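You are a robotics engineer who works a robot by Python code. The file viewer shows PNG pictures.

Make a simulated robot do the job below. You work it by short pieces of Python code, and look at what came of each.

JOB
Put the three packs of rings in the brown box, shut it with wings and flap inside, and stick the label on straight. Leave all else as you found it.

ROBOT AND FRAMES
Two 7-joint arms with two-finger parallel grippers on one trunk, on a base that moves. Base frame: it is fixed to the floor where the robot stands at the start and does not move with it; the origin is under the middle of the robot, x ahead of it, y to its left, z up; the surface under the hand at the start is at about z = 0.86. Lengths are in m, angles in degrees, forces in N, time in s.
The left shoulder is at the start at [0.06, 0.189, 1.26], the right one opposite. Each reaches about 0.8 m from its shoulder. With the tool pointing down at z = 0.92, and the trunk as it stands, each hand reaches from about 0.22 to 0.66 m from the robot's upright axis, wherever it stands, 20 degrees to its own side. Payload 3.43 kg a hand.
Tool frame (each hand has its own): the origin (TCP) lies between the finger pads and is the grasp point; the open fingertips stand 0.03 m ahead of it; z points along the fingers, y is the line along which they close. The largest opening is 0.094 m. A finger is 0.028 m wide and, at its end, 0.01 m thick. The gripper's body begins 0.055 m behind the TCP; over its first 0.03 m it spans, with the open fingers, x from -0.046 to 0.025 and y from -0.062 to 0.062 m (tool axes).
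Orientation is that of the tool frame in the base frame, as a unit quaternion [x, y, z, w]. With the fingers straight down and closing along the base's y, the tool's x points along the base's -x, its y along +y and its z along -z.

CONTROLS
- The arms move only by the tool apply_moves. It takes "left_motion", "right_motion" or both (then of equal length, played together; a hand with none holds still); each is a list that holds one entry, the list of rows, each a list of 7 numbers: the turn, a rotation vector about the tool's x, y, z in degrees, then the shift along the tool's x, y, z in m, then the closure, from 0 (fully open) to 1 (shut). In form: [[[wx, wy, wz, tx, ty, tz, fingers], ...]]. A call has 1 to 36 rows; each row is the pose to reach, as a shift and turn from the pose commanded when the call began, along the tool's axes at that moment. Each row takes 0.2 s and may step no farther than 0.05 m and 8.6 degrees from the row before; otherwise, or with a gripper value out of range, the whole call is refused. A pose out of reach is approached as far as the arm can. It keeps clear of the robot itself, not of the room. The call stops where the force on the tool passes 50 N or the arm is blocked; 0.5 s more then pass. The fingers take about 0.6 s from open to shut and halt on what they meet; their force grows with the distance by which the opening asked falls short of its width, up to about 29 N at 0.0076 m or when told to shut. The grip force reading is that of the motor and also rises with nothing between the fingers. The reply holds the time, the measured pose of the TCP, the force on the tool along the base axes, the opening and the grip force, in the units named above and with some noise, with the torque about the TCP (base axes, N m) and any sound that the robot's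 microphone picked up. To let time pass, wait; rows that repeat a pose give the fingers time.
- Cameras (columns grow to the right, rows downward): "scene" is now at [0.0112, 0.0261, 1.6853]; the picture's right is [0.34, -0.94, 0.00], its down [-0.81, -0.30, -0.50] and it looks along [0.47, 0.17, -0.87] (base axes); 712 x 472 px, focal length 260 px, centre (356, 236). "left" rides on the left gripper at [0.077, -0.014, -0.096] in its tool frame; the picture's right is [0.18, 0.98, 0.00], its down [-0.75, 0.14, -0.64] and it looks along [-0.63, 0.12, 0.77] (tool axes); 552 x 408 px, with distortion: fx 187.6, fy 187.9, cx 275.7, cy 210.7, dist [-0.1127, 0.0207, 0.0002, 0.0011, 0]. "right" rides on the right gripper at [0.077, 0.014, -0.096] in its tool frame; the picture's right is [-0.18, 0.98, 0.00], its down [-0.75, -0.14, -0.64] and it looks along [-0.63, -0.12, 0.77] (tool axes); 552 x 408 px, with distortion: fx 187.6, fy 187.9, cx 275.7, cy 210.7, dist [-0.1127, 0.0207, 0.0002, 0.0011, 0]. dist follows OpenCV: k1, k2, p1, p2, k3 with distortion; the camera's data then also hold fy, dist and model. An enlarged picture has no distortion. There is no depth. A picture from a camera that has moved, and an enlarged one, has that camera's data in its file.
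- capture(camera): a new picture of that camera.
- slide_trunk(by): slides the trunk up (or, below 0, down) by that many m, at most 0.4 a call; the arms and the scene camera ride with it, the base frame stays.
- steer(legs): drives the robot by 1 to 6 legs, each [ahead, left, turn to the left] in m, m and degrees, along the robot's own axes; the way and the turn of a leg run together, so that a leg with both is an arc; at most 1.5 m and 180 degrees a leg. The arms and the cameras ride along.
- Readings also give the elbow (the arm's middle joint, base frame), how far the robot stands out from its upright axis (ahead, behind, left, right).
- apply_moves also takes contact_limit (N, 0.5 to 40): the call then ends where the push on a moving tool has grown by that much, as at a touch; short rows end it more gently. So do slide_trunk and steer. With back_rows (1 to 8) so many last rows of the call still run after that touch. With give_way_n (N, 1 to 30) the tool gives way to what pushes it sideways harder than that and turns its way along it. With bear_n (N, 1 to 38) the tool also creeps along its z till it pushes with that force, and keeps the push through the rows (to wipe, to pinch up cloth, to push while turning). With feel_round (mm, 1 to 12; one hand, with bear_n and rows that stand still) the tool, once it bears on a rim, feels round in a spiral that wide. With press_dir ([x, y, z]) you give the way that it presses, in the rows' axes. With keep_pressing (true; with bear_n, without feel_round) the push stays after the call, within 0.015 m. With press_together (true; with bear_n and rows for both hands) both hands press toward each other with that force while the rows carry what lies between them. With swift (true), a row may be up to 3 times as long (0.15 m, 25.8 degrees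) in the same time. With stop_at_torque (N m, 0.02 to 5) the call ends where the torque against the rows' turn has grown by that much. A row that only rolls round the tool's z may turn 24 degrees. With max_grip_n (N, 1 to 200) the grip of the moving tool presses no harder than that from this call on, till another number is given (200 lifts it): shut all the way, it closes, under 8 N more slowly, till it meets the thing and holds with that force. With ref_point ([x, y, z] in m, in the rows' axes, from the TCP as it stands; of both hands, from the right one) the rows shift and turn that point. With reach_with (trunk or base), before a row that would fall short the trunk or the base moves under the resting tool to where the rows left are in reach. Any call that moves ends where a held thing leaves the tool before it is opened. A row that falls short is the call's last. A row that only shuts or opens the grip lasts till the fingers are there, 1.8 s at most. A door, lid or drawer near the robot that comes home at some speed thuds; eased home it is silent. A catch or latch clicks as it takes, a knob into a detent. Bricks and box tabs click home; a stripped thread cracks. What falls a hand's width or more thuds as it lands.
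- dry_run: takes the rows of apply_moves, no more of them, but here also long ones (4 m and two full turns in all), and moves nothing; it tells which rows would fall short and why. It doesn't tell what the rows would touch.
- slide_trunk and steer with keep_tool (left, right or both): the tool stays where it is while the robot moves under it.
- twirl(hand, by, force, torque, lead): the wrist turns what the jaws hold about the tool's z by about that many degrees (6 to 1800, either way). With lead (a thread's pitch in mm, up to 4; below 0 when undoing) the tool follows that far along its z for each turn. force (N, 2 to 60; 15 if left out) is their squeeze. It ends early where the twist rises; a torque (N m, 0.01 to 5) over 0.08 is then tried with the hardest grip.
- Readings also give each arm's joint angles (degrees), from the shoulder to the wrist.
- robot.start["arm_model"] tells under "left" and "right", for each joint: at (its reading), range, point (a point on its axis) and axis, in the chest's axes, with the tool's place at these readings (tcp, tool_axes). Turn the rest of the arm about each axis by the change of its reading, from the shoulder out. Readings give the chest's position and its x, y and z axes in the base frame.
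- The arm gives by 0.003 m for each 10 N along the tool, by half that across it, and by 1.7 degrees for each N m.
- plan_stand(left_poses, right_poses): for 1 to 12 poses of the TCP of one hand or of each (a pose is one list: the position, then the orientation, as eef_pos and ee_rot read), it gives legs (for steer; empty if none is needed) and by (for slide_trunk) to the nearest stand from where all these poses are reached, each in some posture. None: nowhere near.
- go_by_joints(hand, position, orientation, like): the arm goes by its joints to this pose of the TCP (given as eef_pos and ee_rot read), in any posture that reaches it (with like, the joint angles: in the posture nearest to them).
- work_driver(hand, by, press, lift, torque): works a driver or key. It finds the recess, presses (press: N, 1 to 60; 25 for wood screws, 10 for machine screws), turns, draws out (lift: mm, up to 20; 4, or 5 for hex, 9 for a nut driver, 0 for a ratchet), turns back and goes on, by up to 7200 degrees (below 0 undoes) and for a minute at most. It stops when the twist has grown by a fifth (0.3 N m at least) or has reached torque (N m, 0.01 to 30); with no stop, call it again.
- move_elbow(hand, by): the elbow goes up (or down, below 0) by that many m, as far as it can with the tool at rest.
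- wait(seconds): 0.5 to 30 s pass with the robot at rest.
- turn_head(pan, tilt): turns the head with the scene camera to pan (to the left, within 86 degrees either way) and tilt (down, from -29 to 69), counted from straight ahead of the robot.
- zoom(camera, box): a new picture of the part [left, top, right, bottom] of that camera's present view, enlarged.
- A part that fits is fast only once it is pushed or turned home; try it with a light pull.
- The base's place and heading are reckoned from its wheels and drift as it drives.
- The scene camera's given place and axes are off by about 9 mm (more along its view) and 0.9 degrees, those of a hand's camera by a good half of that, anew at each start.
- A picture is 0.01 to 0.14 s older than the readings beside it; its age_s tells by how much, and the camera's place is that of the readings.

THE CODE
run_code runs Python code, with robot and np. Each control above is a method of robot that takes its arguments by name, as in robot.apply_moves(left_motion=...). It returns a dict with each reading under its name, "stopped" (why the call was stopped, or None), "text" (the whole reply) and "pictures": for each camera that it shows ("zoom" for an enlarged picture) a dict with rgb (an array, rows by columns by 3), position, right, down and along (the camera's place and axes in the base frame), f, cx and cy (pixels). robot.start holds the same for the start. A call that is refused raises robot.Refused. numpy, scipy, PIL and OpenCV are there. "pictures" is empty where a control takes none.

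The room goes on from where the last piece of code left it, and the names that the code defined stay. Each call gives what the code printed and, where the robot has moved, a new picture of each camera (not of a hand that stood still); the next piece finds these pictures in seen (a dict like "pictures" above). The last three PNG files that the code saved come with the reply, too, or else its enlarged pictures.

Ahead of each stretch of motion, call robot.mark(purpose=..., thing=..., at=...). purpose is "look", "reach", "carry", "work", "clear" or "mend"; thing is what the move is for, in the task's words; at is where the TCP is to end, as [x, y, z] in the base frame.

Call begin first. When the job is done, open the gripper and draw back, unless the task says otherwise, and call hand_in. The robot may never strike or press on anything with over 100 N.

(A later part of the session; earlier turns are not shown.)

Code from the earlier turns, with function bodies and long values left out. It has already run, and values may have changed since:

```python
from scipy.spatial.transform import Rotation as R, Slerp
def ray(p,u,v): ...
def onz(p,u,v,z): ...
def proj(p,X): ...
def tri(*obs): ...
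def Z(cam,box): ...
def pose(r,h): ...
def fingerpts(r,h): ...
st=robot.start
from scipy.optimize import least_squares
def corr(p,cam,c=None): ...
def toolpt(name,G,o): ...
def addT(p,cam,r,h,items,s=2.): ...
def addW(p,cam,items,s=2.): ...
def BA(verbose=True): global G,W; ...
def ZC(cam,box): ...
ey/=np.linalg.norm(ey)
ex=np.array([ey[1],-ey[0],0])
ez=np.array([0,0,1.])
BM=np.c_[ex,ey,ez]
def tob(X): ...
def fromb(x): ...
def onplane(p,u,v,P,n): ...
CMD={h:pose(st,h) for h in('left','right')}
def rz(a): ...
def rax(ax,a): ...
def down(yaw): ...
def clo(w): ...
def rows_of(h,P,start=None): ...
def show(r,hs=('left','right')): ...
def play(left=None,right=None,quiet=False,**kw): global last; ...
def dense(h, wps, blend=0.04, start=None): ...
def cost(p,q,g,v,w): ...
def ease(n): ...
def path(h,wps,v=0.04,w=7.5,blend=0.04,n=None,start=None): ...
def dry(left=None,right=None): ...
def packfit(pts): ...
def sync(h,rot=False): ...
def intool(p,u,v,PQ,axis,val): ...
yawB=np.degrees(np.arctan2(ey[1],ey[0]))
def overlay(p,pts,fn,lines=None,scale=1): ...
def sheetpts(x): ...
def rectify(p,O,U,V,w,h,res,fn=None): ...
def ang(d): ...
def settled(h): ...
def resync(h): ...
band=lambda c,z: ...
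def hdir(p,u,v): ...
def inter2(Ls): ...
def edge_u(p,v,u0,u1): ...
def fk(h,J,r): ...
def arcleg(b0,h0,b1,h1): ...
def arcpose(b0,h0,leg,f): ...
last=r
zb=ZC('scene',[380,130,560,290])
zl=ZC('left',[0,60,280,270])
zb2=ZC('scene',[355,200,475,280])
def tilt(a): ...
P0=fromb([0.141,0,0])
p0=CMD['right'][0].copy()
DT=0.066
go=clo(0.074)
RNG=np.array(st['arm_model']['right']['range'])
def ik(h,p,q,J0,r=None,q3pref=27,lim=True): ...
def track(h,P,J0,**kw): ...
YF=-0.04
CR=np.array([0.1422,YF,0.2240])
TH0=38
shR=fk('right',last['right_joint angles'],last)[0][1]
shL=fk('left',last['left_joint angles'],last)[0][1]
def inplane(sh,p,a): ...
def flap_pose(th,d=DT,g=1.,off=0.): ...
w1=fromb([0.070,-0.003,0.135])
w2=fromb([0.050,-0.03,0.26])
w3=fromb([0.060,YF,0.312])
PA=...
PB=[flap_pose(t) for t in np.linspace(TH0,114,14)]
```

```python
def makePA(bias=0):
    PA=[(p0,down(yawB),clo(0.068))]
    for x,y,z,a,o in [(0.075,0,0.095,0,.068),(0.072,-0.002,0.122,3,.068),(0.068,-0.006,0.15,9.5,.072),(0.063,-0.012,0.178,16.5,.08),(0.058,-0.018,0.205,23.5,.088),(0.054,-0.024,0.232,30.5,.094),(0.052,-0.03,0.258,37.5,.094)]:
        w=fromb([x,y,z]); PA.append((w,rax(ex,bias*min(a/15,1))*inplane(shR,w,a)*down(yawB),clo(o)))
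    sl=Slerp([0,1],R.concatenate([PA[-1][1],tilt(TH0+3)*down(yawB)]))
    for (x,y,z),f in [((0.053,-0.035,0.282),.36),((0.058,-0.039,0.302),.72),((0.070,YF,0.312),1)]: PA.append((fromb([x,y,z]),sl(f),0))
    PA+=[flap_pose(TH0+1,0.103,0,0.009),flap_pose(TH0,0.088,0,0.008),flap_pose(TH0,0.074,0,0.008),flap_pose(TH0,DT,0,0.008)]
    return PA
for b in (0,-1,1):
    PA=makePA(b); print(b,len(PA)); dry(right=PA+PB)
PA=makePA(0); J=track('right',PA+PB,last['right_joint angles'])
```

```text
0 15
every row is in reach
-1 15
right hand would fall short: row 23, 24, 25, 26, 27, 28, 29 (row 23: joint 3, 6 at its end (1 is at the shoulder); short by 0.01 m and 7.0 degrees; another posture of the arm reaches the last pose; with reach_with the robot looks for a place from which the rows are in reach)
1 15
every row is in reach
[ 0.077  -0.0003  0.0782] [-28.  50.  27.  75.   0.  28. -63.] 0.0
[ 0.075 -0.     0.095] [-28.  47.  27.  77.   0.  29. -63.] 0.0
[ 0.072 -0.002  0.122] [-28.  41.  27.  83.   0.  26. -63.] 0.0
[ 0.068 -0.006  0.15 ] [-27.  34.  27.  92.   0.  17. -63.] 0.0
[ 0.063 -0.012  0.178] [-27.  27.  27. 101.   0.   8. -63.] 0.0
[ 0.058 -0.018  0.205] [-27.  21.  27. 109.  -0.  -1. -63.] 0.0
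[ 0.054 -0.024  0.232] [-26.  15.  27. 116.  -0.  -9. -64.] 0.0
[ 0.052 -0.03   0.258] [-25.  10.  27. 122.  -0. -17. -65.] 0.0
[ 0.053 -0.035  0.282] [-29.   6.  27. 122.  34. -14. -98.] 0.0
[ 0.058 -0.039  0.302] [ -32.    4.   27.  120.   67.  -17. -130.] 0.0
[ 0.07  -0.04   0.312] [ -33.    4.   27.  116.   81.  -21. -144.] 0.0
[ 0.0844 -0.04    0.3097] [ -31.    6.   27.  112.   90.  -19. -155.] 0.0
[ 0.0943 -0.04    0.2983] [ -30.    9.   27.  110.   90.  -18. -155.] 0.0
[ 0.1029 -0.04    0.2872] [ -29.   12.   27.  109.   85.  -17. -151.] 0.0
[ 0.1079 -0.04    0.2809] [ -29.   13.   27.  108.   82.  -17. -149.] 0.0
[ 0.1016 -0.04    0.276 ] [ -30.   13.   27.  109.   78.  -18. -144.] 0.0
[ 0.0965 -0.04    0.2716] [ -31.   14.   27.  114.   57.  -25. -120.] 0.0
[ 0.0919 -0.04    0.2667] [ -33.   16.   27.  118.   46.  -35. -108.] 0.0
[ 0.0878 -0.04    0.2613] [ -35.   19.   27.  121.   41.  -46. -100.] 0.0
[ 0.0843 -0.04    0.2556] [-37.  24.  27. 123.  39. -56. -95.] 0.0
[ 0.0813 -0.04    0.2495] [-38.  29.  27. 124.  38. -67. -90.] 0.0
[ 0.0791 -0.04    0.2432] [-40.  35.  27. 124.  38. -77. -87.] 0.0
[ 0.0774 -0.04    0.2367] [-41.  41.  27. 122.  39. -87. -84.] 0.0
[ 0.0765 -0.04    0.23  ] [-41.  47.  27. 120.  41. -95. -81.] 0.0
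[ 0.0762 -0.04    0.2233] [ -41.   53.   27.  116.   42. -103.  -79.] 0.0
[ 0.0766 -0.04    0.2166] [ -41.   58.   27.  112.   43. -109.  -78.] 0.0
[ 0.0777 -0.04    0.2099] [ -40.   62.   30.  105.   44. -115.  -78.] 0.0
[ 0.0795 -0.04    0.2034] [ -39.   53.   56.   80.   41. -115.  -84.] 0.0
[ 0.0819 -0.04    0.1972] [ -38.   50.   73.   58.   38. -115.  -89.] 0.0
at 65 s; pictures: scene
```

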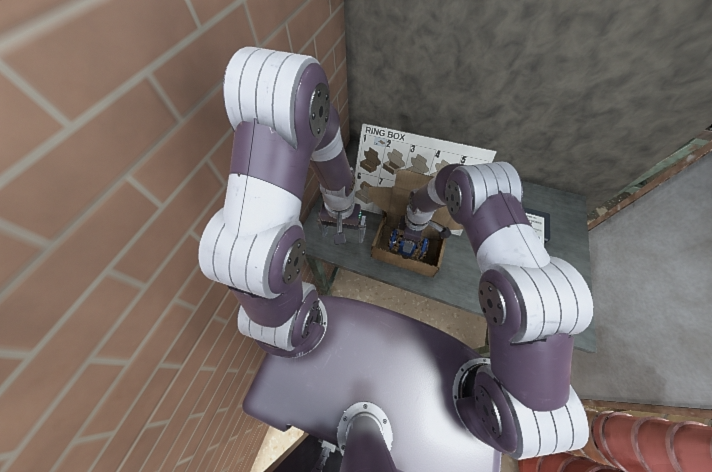

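```python
PA=makePA(0.7); d=dry(right=PA+PB)
if d['text'].startswith('every'):
    robot.mark(purpose='clear',thing='third pack of rings',at=list(PA[0][0]))
    r=play(right=PA[:1])
    robot.mark(purpose='reach',thing='flap of the box',at=list(PA[-1][0]))
    r=play(right=PA[1:11])
```

```text
every row is in reach
t 65.4 stopped: None {}
  right [0.4986 0.1032 0.9378] err mm [-3.3  1.  -0.4] deg 0.23 F [0.3, 0.4, -0.4] T [-0.02, 0.01, -0.03] open 0.068 gf 0.1 J [-27.9, 48.3, 29.1, 74.9, -0.2, 27.8, -62.3]
t 69.1 stopped: None {}
  right [0.4837 0.0637 1.1707] err mm [-4.7 -0.6 -1.3] deg 0.36 F [0.6, -0.9, 0.1] T [0.0, -0.01, -0.01] open 0.094 gf 0.0 J [-33.5, 12.1, 13.3, 126.0, 70.2, -22.2, -132.5]
at 69 s; pictures: scene, right
```

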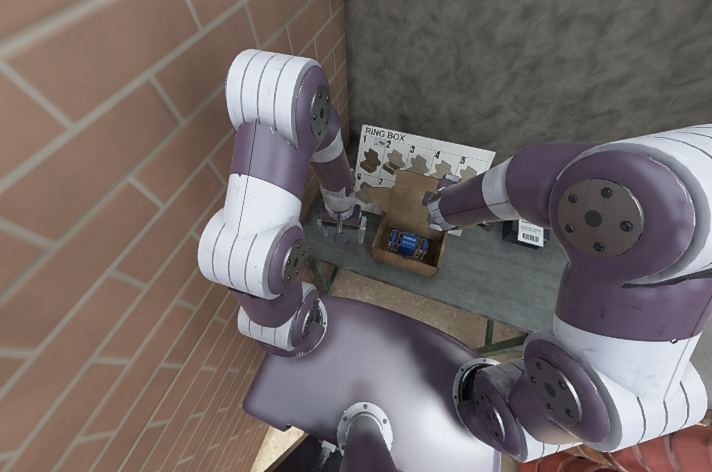

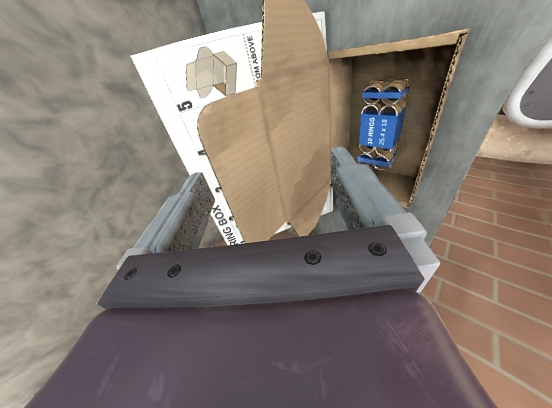

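```python
BX=dict(hx=0.1425,hz=0.0825,L=0.1415,yw=0.0975,f=0.079)
WOUT=np.array([[0.007,0.003],[0.0115,0.022],[0.022,0.041],[0.038,0.057],[0.064,0.073],[0.111,0.073],[0.1365,0.002]])
def lidframe(phi):
    s,c=np.sin(np.radians(phi)),np.cos(np.radians(phi)); return np.array([BX['hx'],0,BX['hz']]),np.array([-s,0,c]),np.array([-c,0,-s])
Y3=np.array([0,1.,0])
def lidpt(phi,s,y,w=0): H,S,N=lidframe(phi); return H+s*S+y*Y3+w*N
def wingpt(phi,th,side,s,w): return lidpt(phi,s,side*(BX['yw']+w*np.cos(np.radians(th))),w*np.sin(np.radians(th)))
def flappt(phi,th,d,y): return lidpt(phi,BX['L']+d*np.cos(np.radians(th)),y,d*np.sin(np.radians(th)))
def boxlines(phi=0,tf=0,tl=0,tr=0):
    L,yw,f=BX['L'],BX['yw'],BX['f']
    out=[[[0.003,-.1,.085],[0.003,.1,.085],[.141,.1,.085],[.141,-.1,.085],[0.003,-.1,.085]],
         [lidpt(phi,0,yw),lidpt(phi,L,yw),lidpt(phi,L,-yw),lidpt(phi,0,-yw)],
         [wingpt(phi,tl,1,*x) for x in WOUT],[wingpt(phi,tr,-1,*x) for x in WOUT],
         [flappt(phi,tf,d,y) for d,y in[(0,.092),(f-.02,.092),(f-.006,.086),(f,.072),(f,-.072),(f-.006,-.086),(f-.02,-.092),(0,-.092)]]]
    return [fromb(np.array(o)) for o in out]
CMD['right']=settled('right'); print(tob(CMD['right'][0]))
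zr=ZC('right',[170,0,480,250]); zs=ZC('scene',[340,160,510,280])
overlay(zr,[],'a.png',boxlines(),2); overlay(zs,[],'b.png',boxlines()); overlay(zr,[],'c.png',None,2)
```

```text
[ 0.0677 -0.0408  0.3112]
at 69 s; pictures: a.png, b.png, c.png
```

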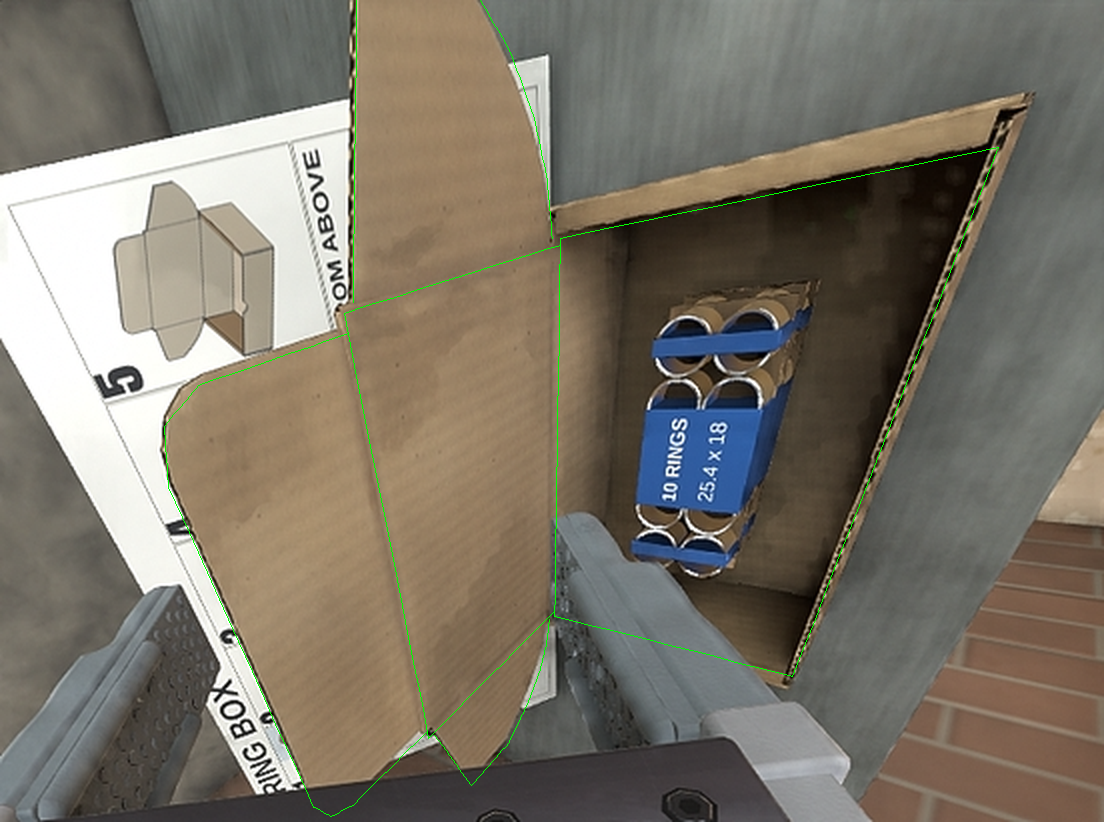

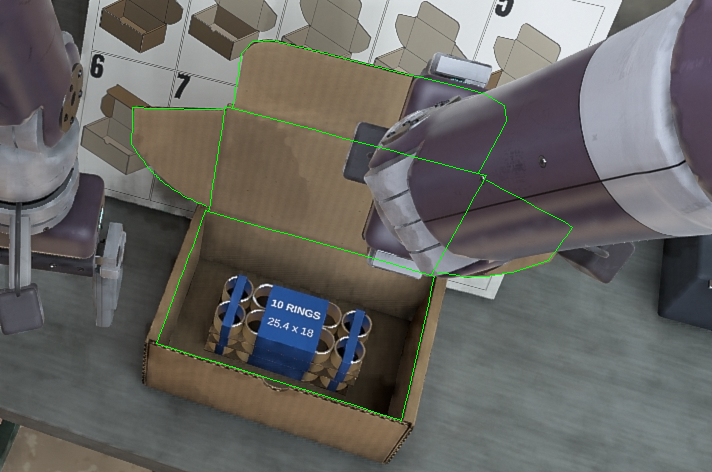

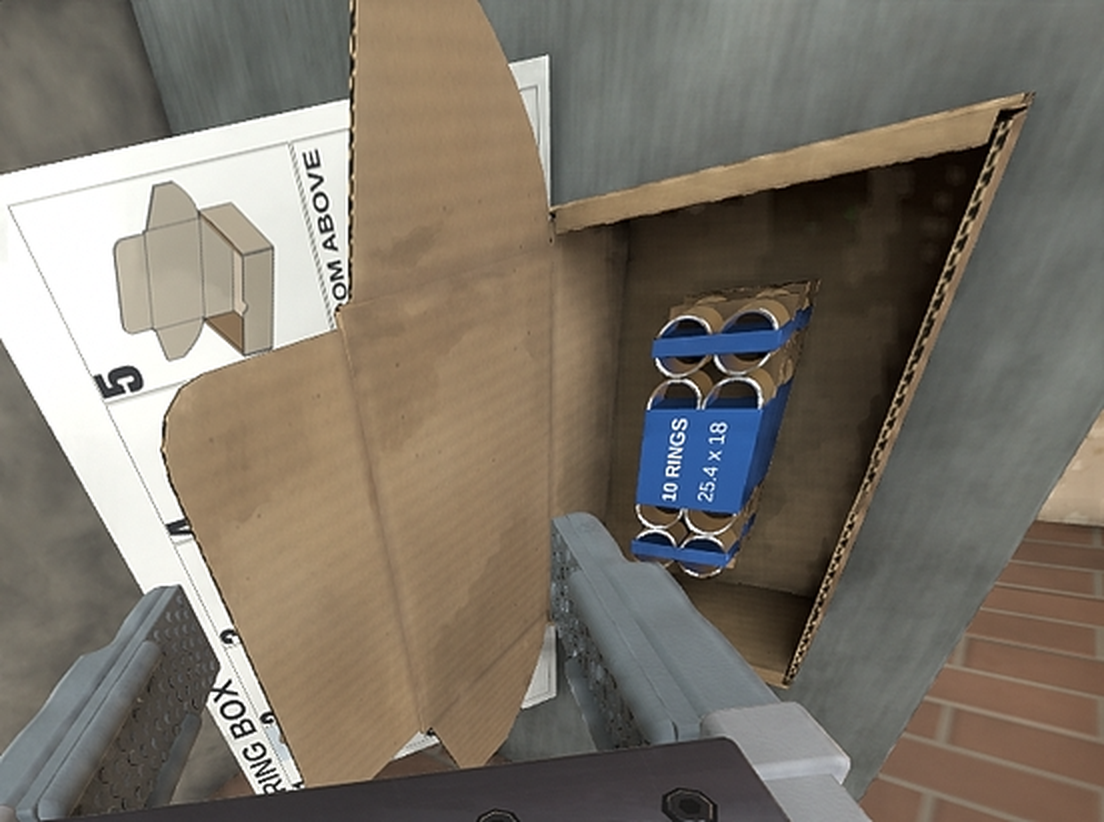

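```python
BO=fromb([0,-0.0012,0]); BX['hx']=0.1437; BX['L']=0.1418
CR=np.array([BX['hx'],YF,0.2243])
P=[flap_pose(TH0+1,0.104,0,0.010),flap_pose(TH0,0.089,0,0.009),flap_pose(TH0,0.075,0,0.008),flap_pose(TH0,DT,0,0.007)]
r=play(right=P)
robot.mark(purpose='work',thing='flap of the box',at=list(flap_pose(112)[0]))
P=[flap_pose(TH0+i*0.4,DT,clo(o),off) for i,(o,off) in enumerate([(0.078,0.005),(0.060,0.003),(0.042,0.002),(0.026,0.001),(0.014,0),(0.006,0)])]
r=play(right=P,max_grip_n=10)
zr=ZC('right',[170,0,480,250]); zs=ZC('scene',[340,160,510,280])
overlay(zr,[],'a.png',boxlines(0,40),2); overlay(zs,[],'b.png',boxlines(0,40))
```

```text
t 70.5 stopped: None {}
  right [0.5264 0.0559 1.1402] err mm [ 0.2 -0.7 -0.4] deg 0.3 F [0.3, -0.7, 0.2] T [0.02, -0.01, 0.0] open 0.094 gf 0.0 J [-29.0, 22.9, 10.5, 117.8, 73.1, -18.2, -138.9]
t 72.7 stopped: None {}
  right [0.52   0.0582 1.139 ] err mm [1.  0.3 4.1] deg 0.98 F [-1.1, -2.7, 11.7] T [0.05, -0.37, -0.2] open 0.0738 gf 3.8 J [-30.3, 19.3, 16.6, 117.6, 63.0, -21.8, -127.5]
at 73 s; pictures: scene, right, a.png, b.png
```

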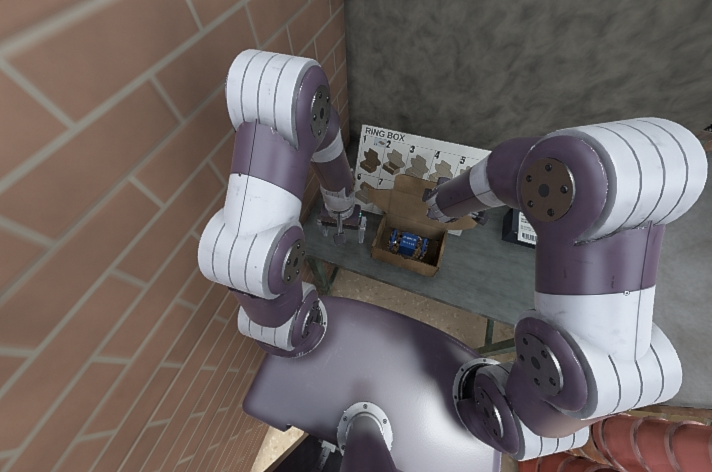

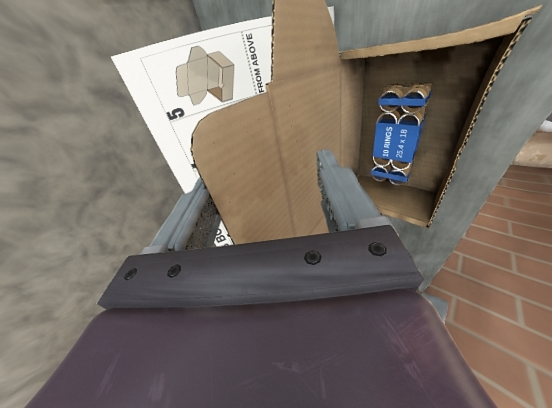

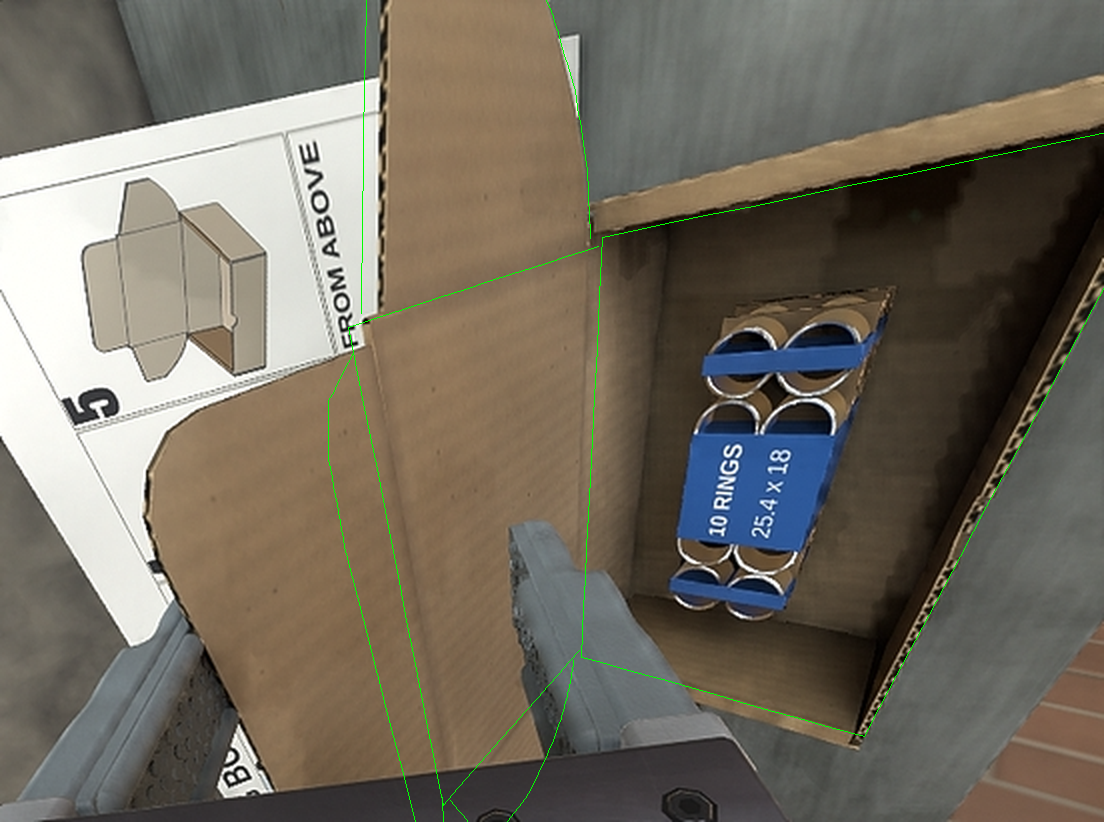

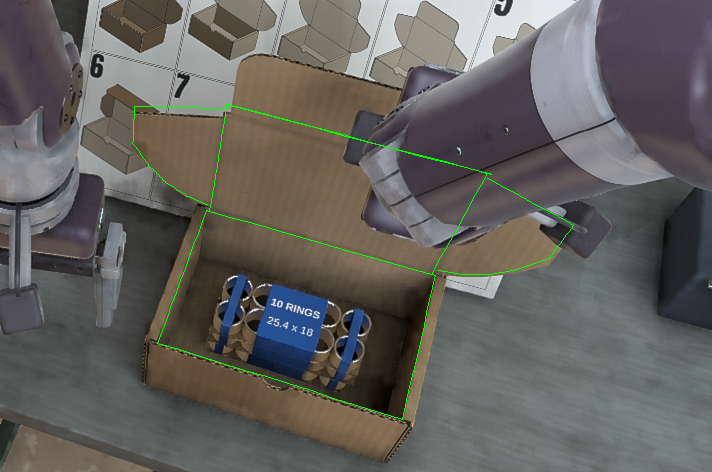

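```python
def ony(p,u,v,y): return tob(onplane(p,u,v,fromb([0,y,0]),ey))
print('lid corner R',ony(zr,366/2,320/2,-0.0975),'flap top',ony(zr,147/2,500/2,-0.073),'hinge',ony(zr,590/2,236/2,-0.1))
print('scene: lid corner L',[ (a,proj(zs,fromb(lidpt(a,BX['L'],0.0975)))) for a in (0,2,4)])
pq=settled('right'); print(tob(pq[0]),[tob(pq[0]+pq[1].apply([0,-0.037,z])) for z in (0.03,0,-0.02)])
```

```text
lid corner R [ 0.146  -0.0975  0.2151] flap top [ 0.1701 -0.073   0.2821] hinge [ 0.1606 -0.1     0.0538]
scene: lid corner L [(0, array([[226.8686, 104.5241]])), (2, array([[225.0329, 109.4146]])), (4, array([[223.1657, 114.4753]]))]
[ 0.1005 -0.04    0.2836] [array([ 0.1481, -0.0403,  0.2855]), array([ 0.1283, -0.0402,  0.308 ]), array([ 0.1151, -0.0402,  0.323 ])]
at 75 s; pictures: none, as the robot has not moved
```

```python
def linedist(p,A,B,uv):
    a,b=proj(p,fromb(np.array([A,B]))); d=(b-a)/np.linalg.norm(b-a); e=np.array(uv)-a; return d[0]*e[1]-d[1]*e[0]
f=lambda x:np.r_[proj(zr,fromb(lidpt(x[0],BX['L'],-0.0975)))[0]-(183,160),proj(zs,fromb(lidpt(x[0],BX['L'],0.0975)))[0]-(226,112),
   linedist(zr,flappt(*x,BX['f'],-0.07),flappt(*x,BX['f'],0.03),(100,325)),linedist(zr,flappt(*x,BX['f'],-0.07),flappt(*x,BX['f'],0.03),(136,390)),linedist(zs,flappt(*x,BX['f'],-0.07),flappt(*x,BX['f'],0.07),(330,72))]
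s=least_squares(f,[2,2]); print(s.x,s.fun); tip=flappt(*s.x,BX['f'],YF); print(tip, pq[1].inv().apply(fromb(tip)-pq[0]))
```

```text
[2.6553 4.6984] [ 0.5302  2.0055 -1.5756 -0.9456  1.0137 -1.6859  0.3023]
[ 0.127  -0.04    0.3025] [-0.0002 -0.0324  0.0033]
at 75 s; pictures: none, as the robot has not moved
```

```python
r=robot.wait(seconds=0.5); last=r; show(r,['right']); print(tob(r['right_eef_pos']),np.array(r['right_wrist_force'])@BM)
zr=ZC('right',[170,0,480,250]); zs=ZC('scene',[340,160,510,280])
overlay(zr,[],'a.png',boxlines(2.7,4.7),2); overlay(zs,[],'b.png',boxlines(2.7,4.7))
```

```text
t 77.2 stopped: None {}
  right [0.5188 0.0587 1.139 ] err mm [-0.2  0.8  4.1] deg 1.03 F [-3.2, -3.9, 8.9] T [-0.04, -0.2, -0.03] open 0.0446 gf 2.1 J [-30.5, 19.5, 16.5, 117.8, 63.3, -21.9, -127.4]
[ 0.1009 -0.0392  0.279 ] [-2.4998 -4.3819  8.9   ]
at 77 s; pictures: scene, right, a.png, b.png
```

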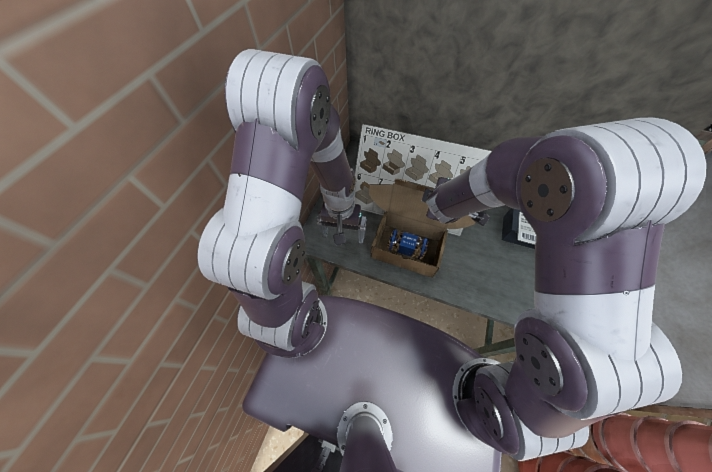

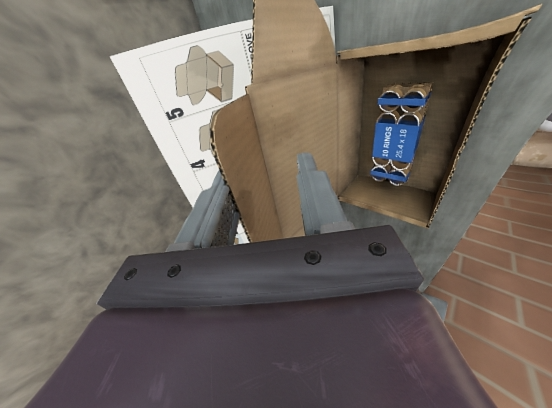

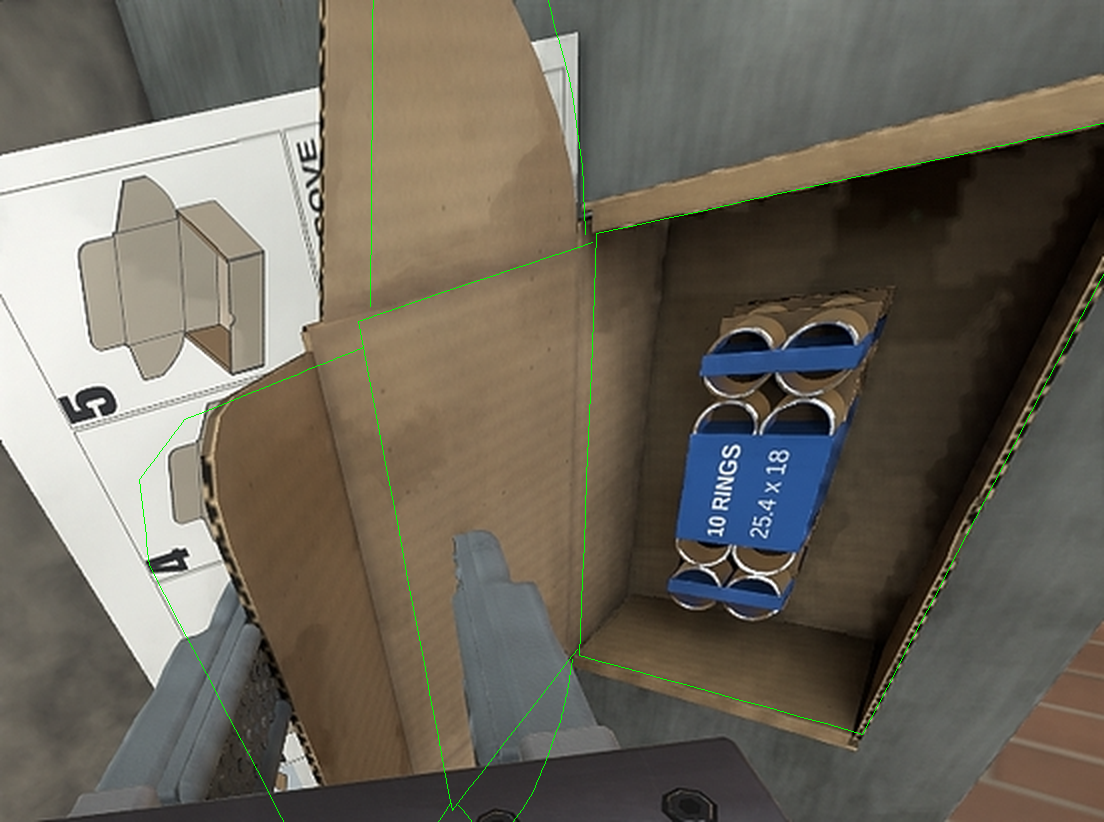

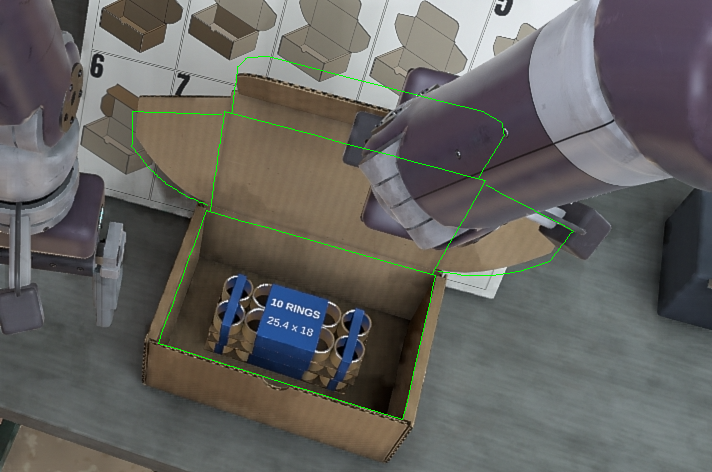

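```python
f=lambda x:np.r_[proj(zr,fromb(lidpt(x[0],BX['L'],-0.0975)))[0]-(152.5,164),proj(zs,fromb(wingpt(x[0],0,1,.111,.073)))[0]-(139,97),
   linedist(zr,flappt(*x,BX['f'],-0.07),flappt(*x,BX['f'],0.03),(110,270)),linedist(zr,flappt(*x,BX['f'],-0.07),flappt(*x,BX['f'],0.03),(156,385)),linedist(zs,flappt(*x,BX['f'],-0.07),flappt(*x,BX['f'],0.07),(330,94))]
s=least_squares(f,[-2,30]); print(s.x,s.fun); tip=flappt(*s.x,BX['f'],YF); pq=pose(last,'right'); tt=pq[1].inv().apply(fromb(tip)-pq[0]); print(tip,tt)
DT=float(np.clip(BX['f']+tt[2],0.068,0.082)); print(DT)
r=play(right=[flap_pose(40.5,(0.066+DT)/2+0.002,clo(0.025)),flap_pose(41,DT,clo(0.008)),flap_pose(41,DT,1)],max_grip_n=16)
print(tob(r['right_eef_pos']),np.array(r['right_wrist_force'])@BM,np.array(r['right_wrist_torque'])@BM)
def look(*a,cams=('right','scene')):
    global zr,zs,zl
    if 'right' in cams: zr=ZC('right',[170,0,480,250]); overlay(zr,[],'a.png',boxlines(*a),2)
    if 'scene' in cams: zs=ZC('scene',[340,160,510,280]); overlay(zs,[],'b.png',boxlines(*a))
    if 'left' in cams: zl=corr(robot.capture(camera='left')['pictures']['left'],'left'); overlay(zl,[],'c.png',boxlines(*a),2)
look(0,41)
```

```text
[-5.8032 36.299 ] [ 0.081   0.4504  0.0647 -0.3506 -1.2079  1.1647  0.569 ]
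[ 0.1179 -0.04    0.2916] [ 0.0007 -0.0211  0.0016]
0.08058487000652466
t 81.7 stopped: None {}
  right [0.5088 0.0602 1.144 ] err mm [ 0.1  0.6 -1.1] deg 0.48 F [-0.8, 1.1, -0.5] T [0.05, 0.25, -0.08] open 0.0067 gf 24.5 J [-31.2, 17.4, 16.2, 120.1, 63.8, -22.0, -127.5]
[ 0.0908 -0.0394  0.284 ] [-0.9733  0.9501 -0.5   ] [ 0.0073  0.2548 -0.08  ]
at 82 s; pictures: scene, right, a.png, b.png
```

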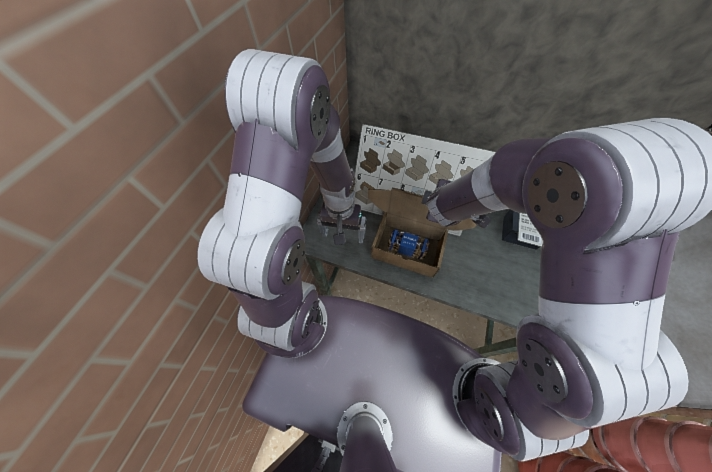

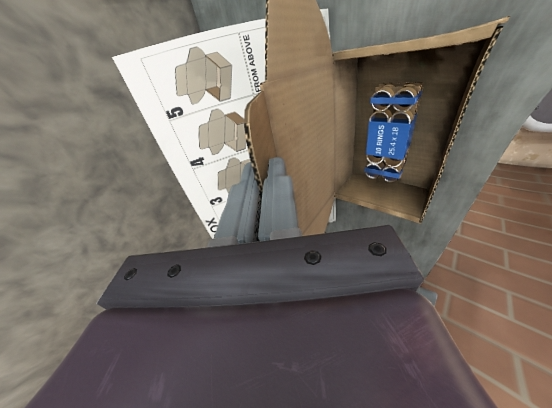

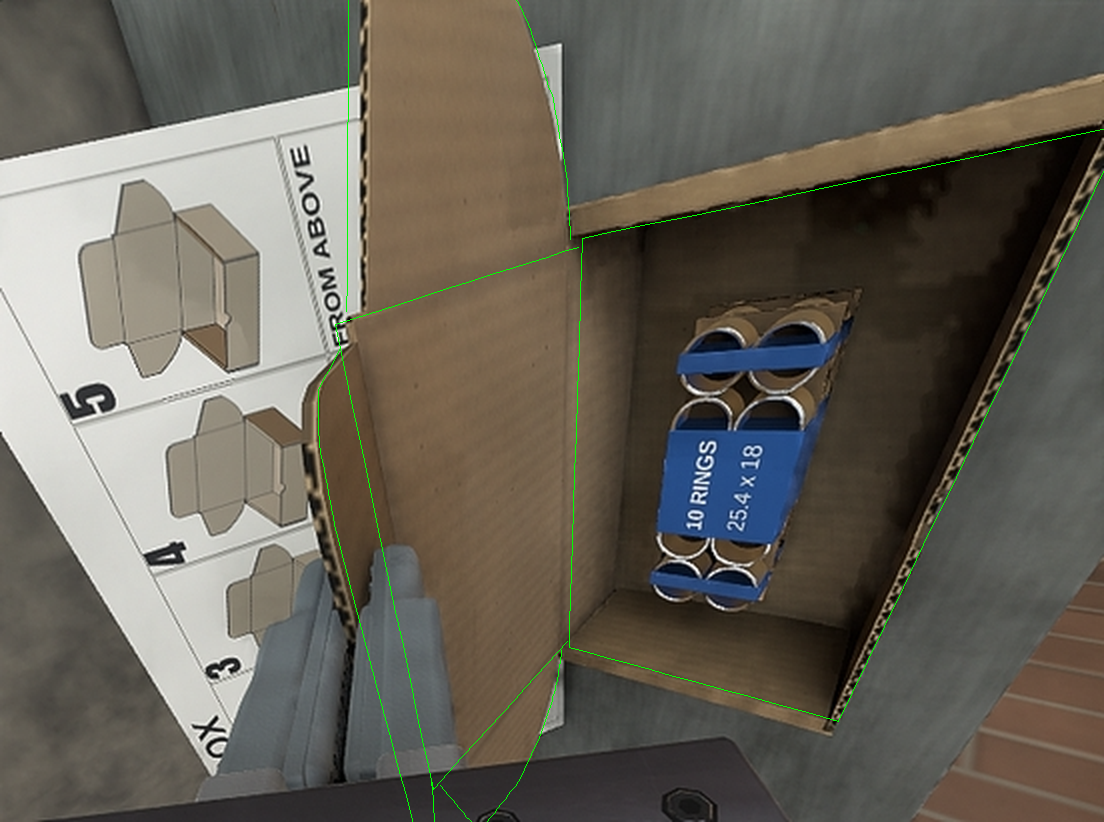

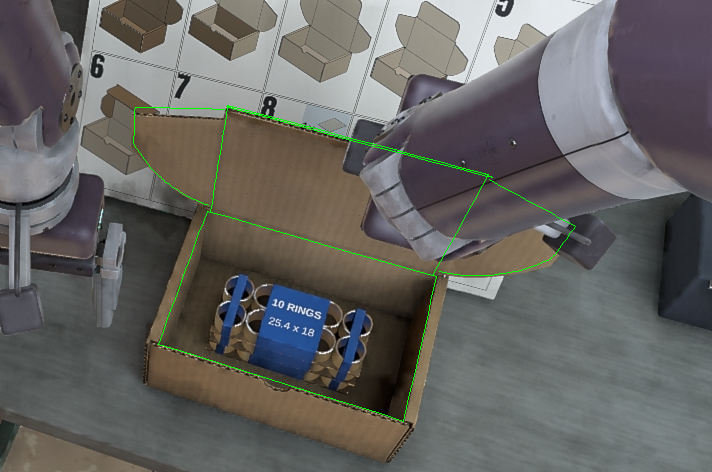

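```python
def ft(r,h):
    p=tob(r[h+'_eef_pos']); F=np.array(r[h+'_wrist_force'])@BM; T=np.array(r[h+'_wrist_torque'])@BM
    print(h,'p',p,'F',np.round(F,1),'T',np.round(T,3)); return p,F,T
CR=np.array([0.1425,YF,0.2250])
dry(right=[flap_pose(t,DT) for t in np.arange(44,120,4)])
P=[flap_pose(t,DT) for t in (43,47,52,57,62,67,72,77,82,87,91,94)]
r=play(right=P,max_grip_n=200); p,F,T=ft(r,'right'); print('M crease',T+np.cross(p-CR,F))
look(0,94)
```

```text
every row is in reach
t 84.5 stopped: None {}
  right [0.4814 0.0672 1.0807] err mm [1.  2.8 1.3] deg 0.19 F [-1.9, 0.9, 1.5] T [0.1, 0.02, -0.03] open 0.0067 gf 23.7 J [-43.9, 40.6, 53.2, 98.3, 44.7, -102.8, -81.7]
right p [ 0.0626 -0.0371  0.2207] F [-2.   0.6  1.5] T [ 0.095  0.037 -0.03 ]
M crease [ 0.102   0.165  -0.0695]
at 84 s; pictures: scene, right, a.png, b.png
```

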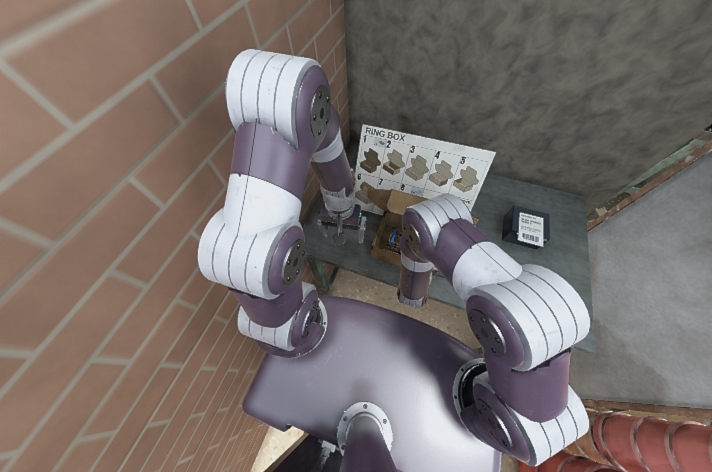

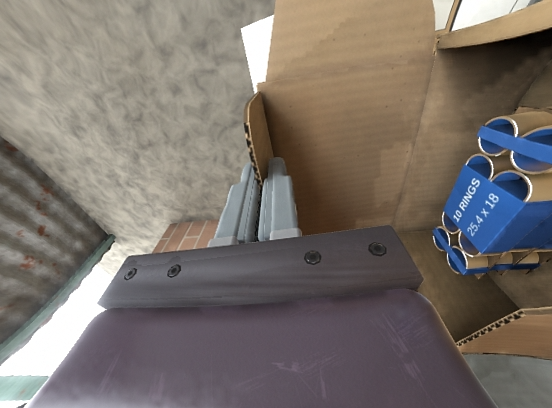

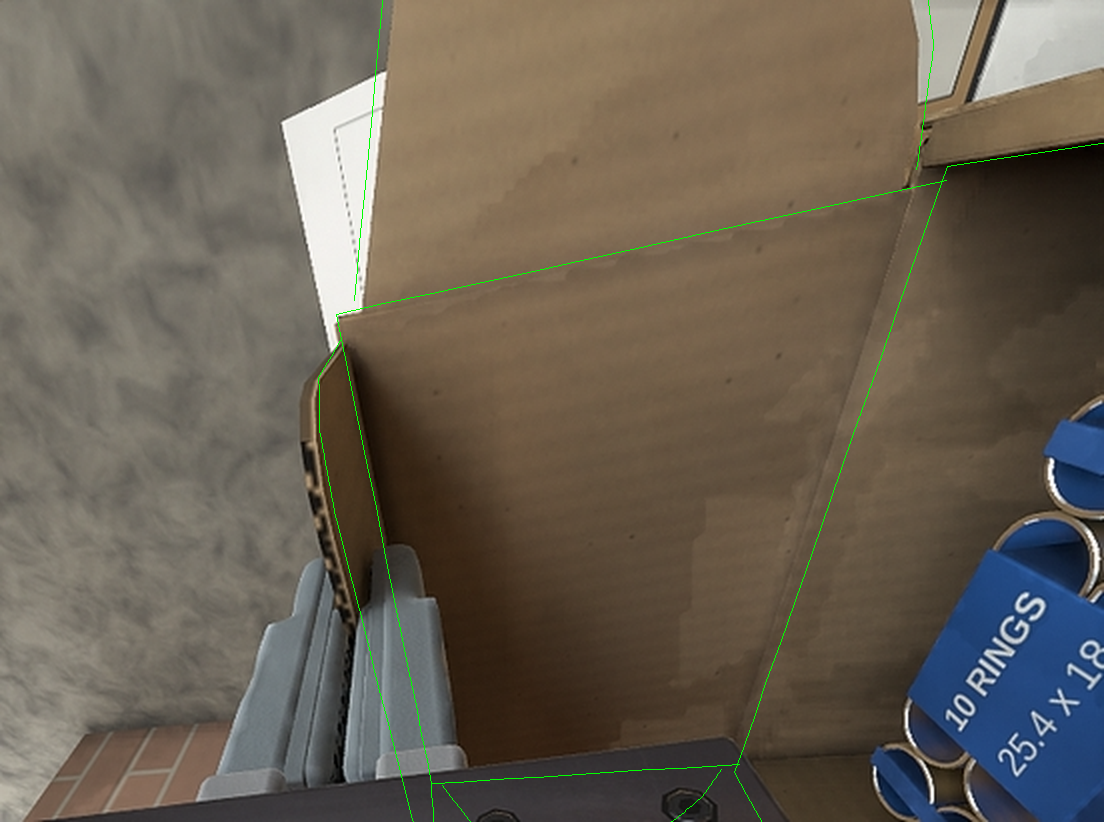

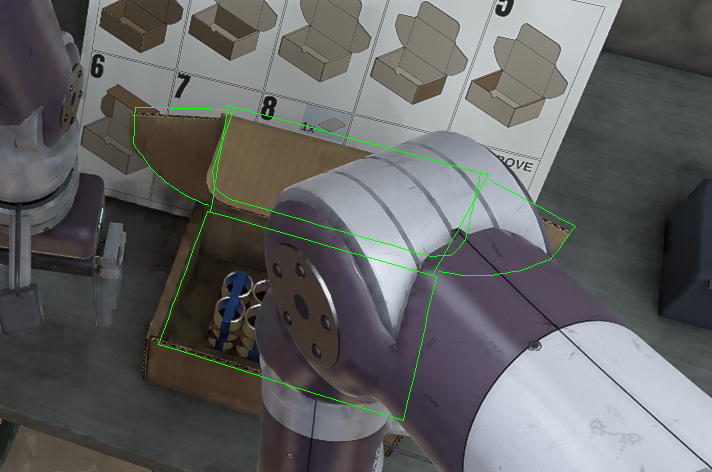

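```python
P=[]
for t,dx in [(97,0.001),(101,0.003),(105,0.005),(109,0.007),(112.5,0.009),(115,0.010),(116,0.011)]:
    CR=np.array([0.1425+dx,YF,0.2245]); P.append(flap_pose(t,DT))
d=dry(right=P)
if d['text'].startswith('every'):
    r=play(right=P); p,F,T=ft(r,'right'); print('M crease',T+np.cross(p-CR,F))
    robot.mark(purpose='clear',thing='flap of the box',at=list(flap_pose(92,0.125)[0]))
    P=[flap_pose(114,DT,clo(0.02)),flap_pose(109,DT,clo(0.04)),flap_pose(103,DT+0.003,clo(0.06)),flap_pose(97,DT+0.016,clo(0.06)),flap_pose(92,DT+0.034,clo(0.06)),flap_pose(89,DT+0.046,clo(0.06))]
    d=dry(right=P)
    r=play(right=P); ft(r,'right')
    look(0,85,cams=('right','scene','left'))
```

```text
every row is in reach
t 86.3 stopped: None {}
  right [0.4992 0.0628 1.0514] err mm [0.1 1.6 2.2] deg 0.24 F [0.3, 2.6, 2.3] T [0.05, -0.06, 0.02] open 0.0067 gf 23.9 J [-37.8, 50.8, 77.4, 50.8, 37.0, -115.2, -90.8]
right p [ 0.0809 -0.0385  0.1914] F [-0.1  2.6  2.3] T [ 0.059 -0.051  0.02 ]
M crease [ 0.1494  0.1208 -0.1694]
every row is in reach
t 88.6 stopped: None {}
  right [0.4486 0.0712 1.0873] err mm [2.9 0.9 0.6] deg 0.66 F [0.0, 0.3, 0.6] T [0.04, 0.02, -0.03] open 0.0601 gf 0.0 J [-50.1, 15.2, 81.8, 86.4, 50.0, -91.7, -87.6]
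right p [ 0.0296 -0.0387  0.2273] F [-0.1  0.3  0.6] T [ 0.036  0.026 -0.03 ]
at 89 s; pictures: scene, right, a.png, b.png, c.png
```

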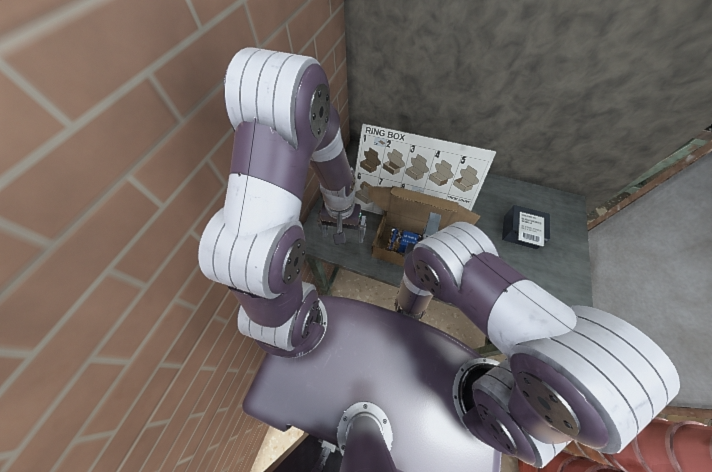

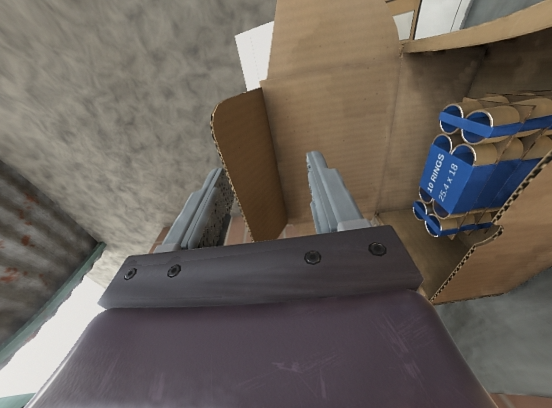

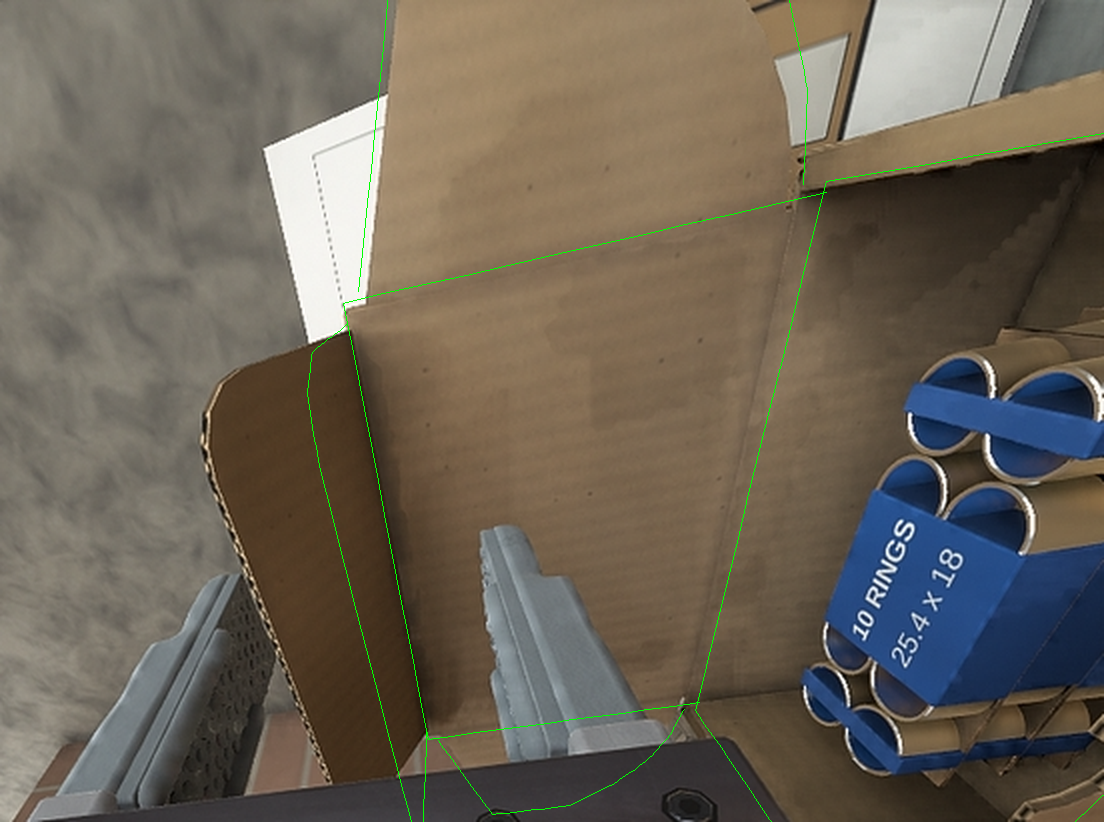

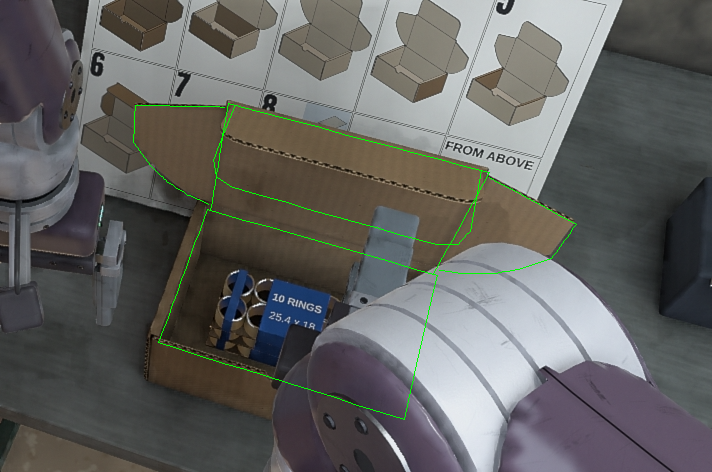

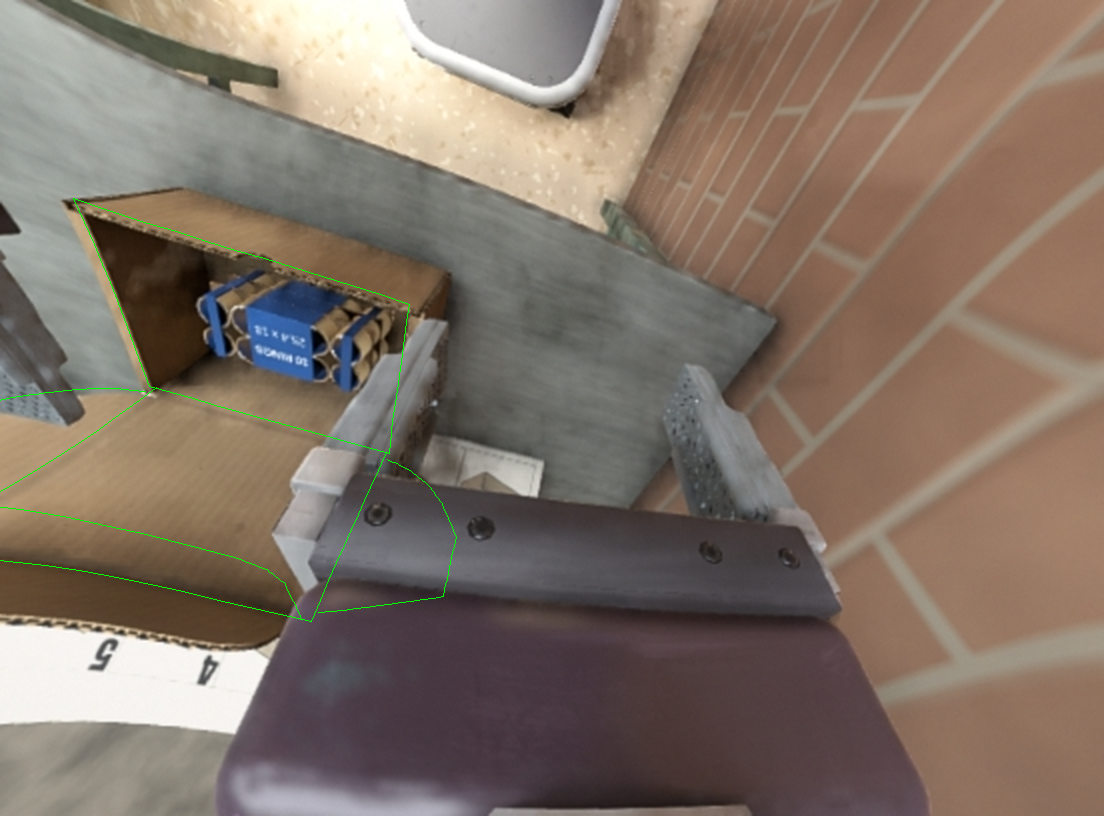

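```python
zs2=ZC('scene',[350,170,490,263]); zr2=ZC('right',[200,0,552,310]); zl2=ZC('left',[0,60,280,270])
```

```text
at 89 s; pictures: 162_zoom.png, 163_zoom.png, 164_zoom.png
```

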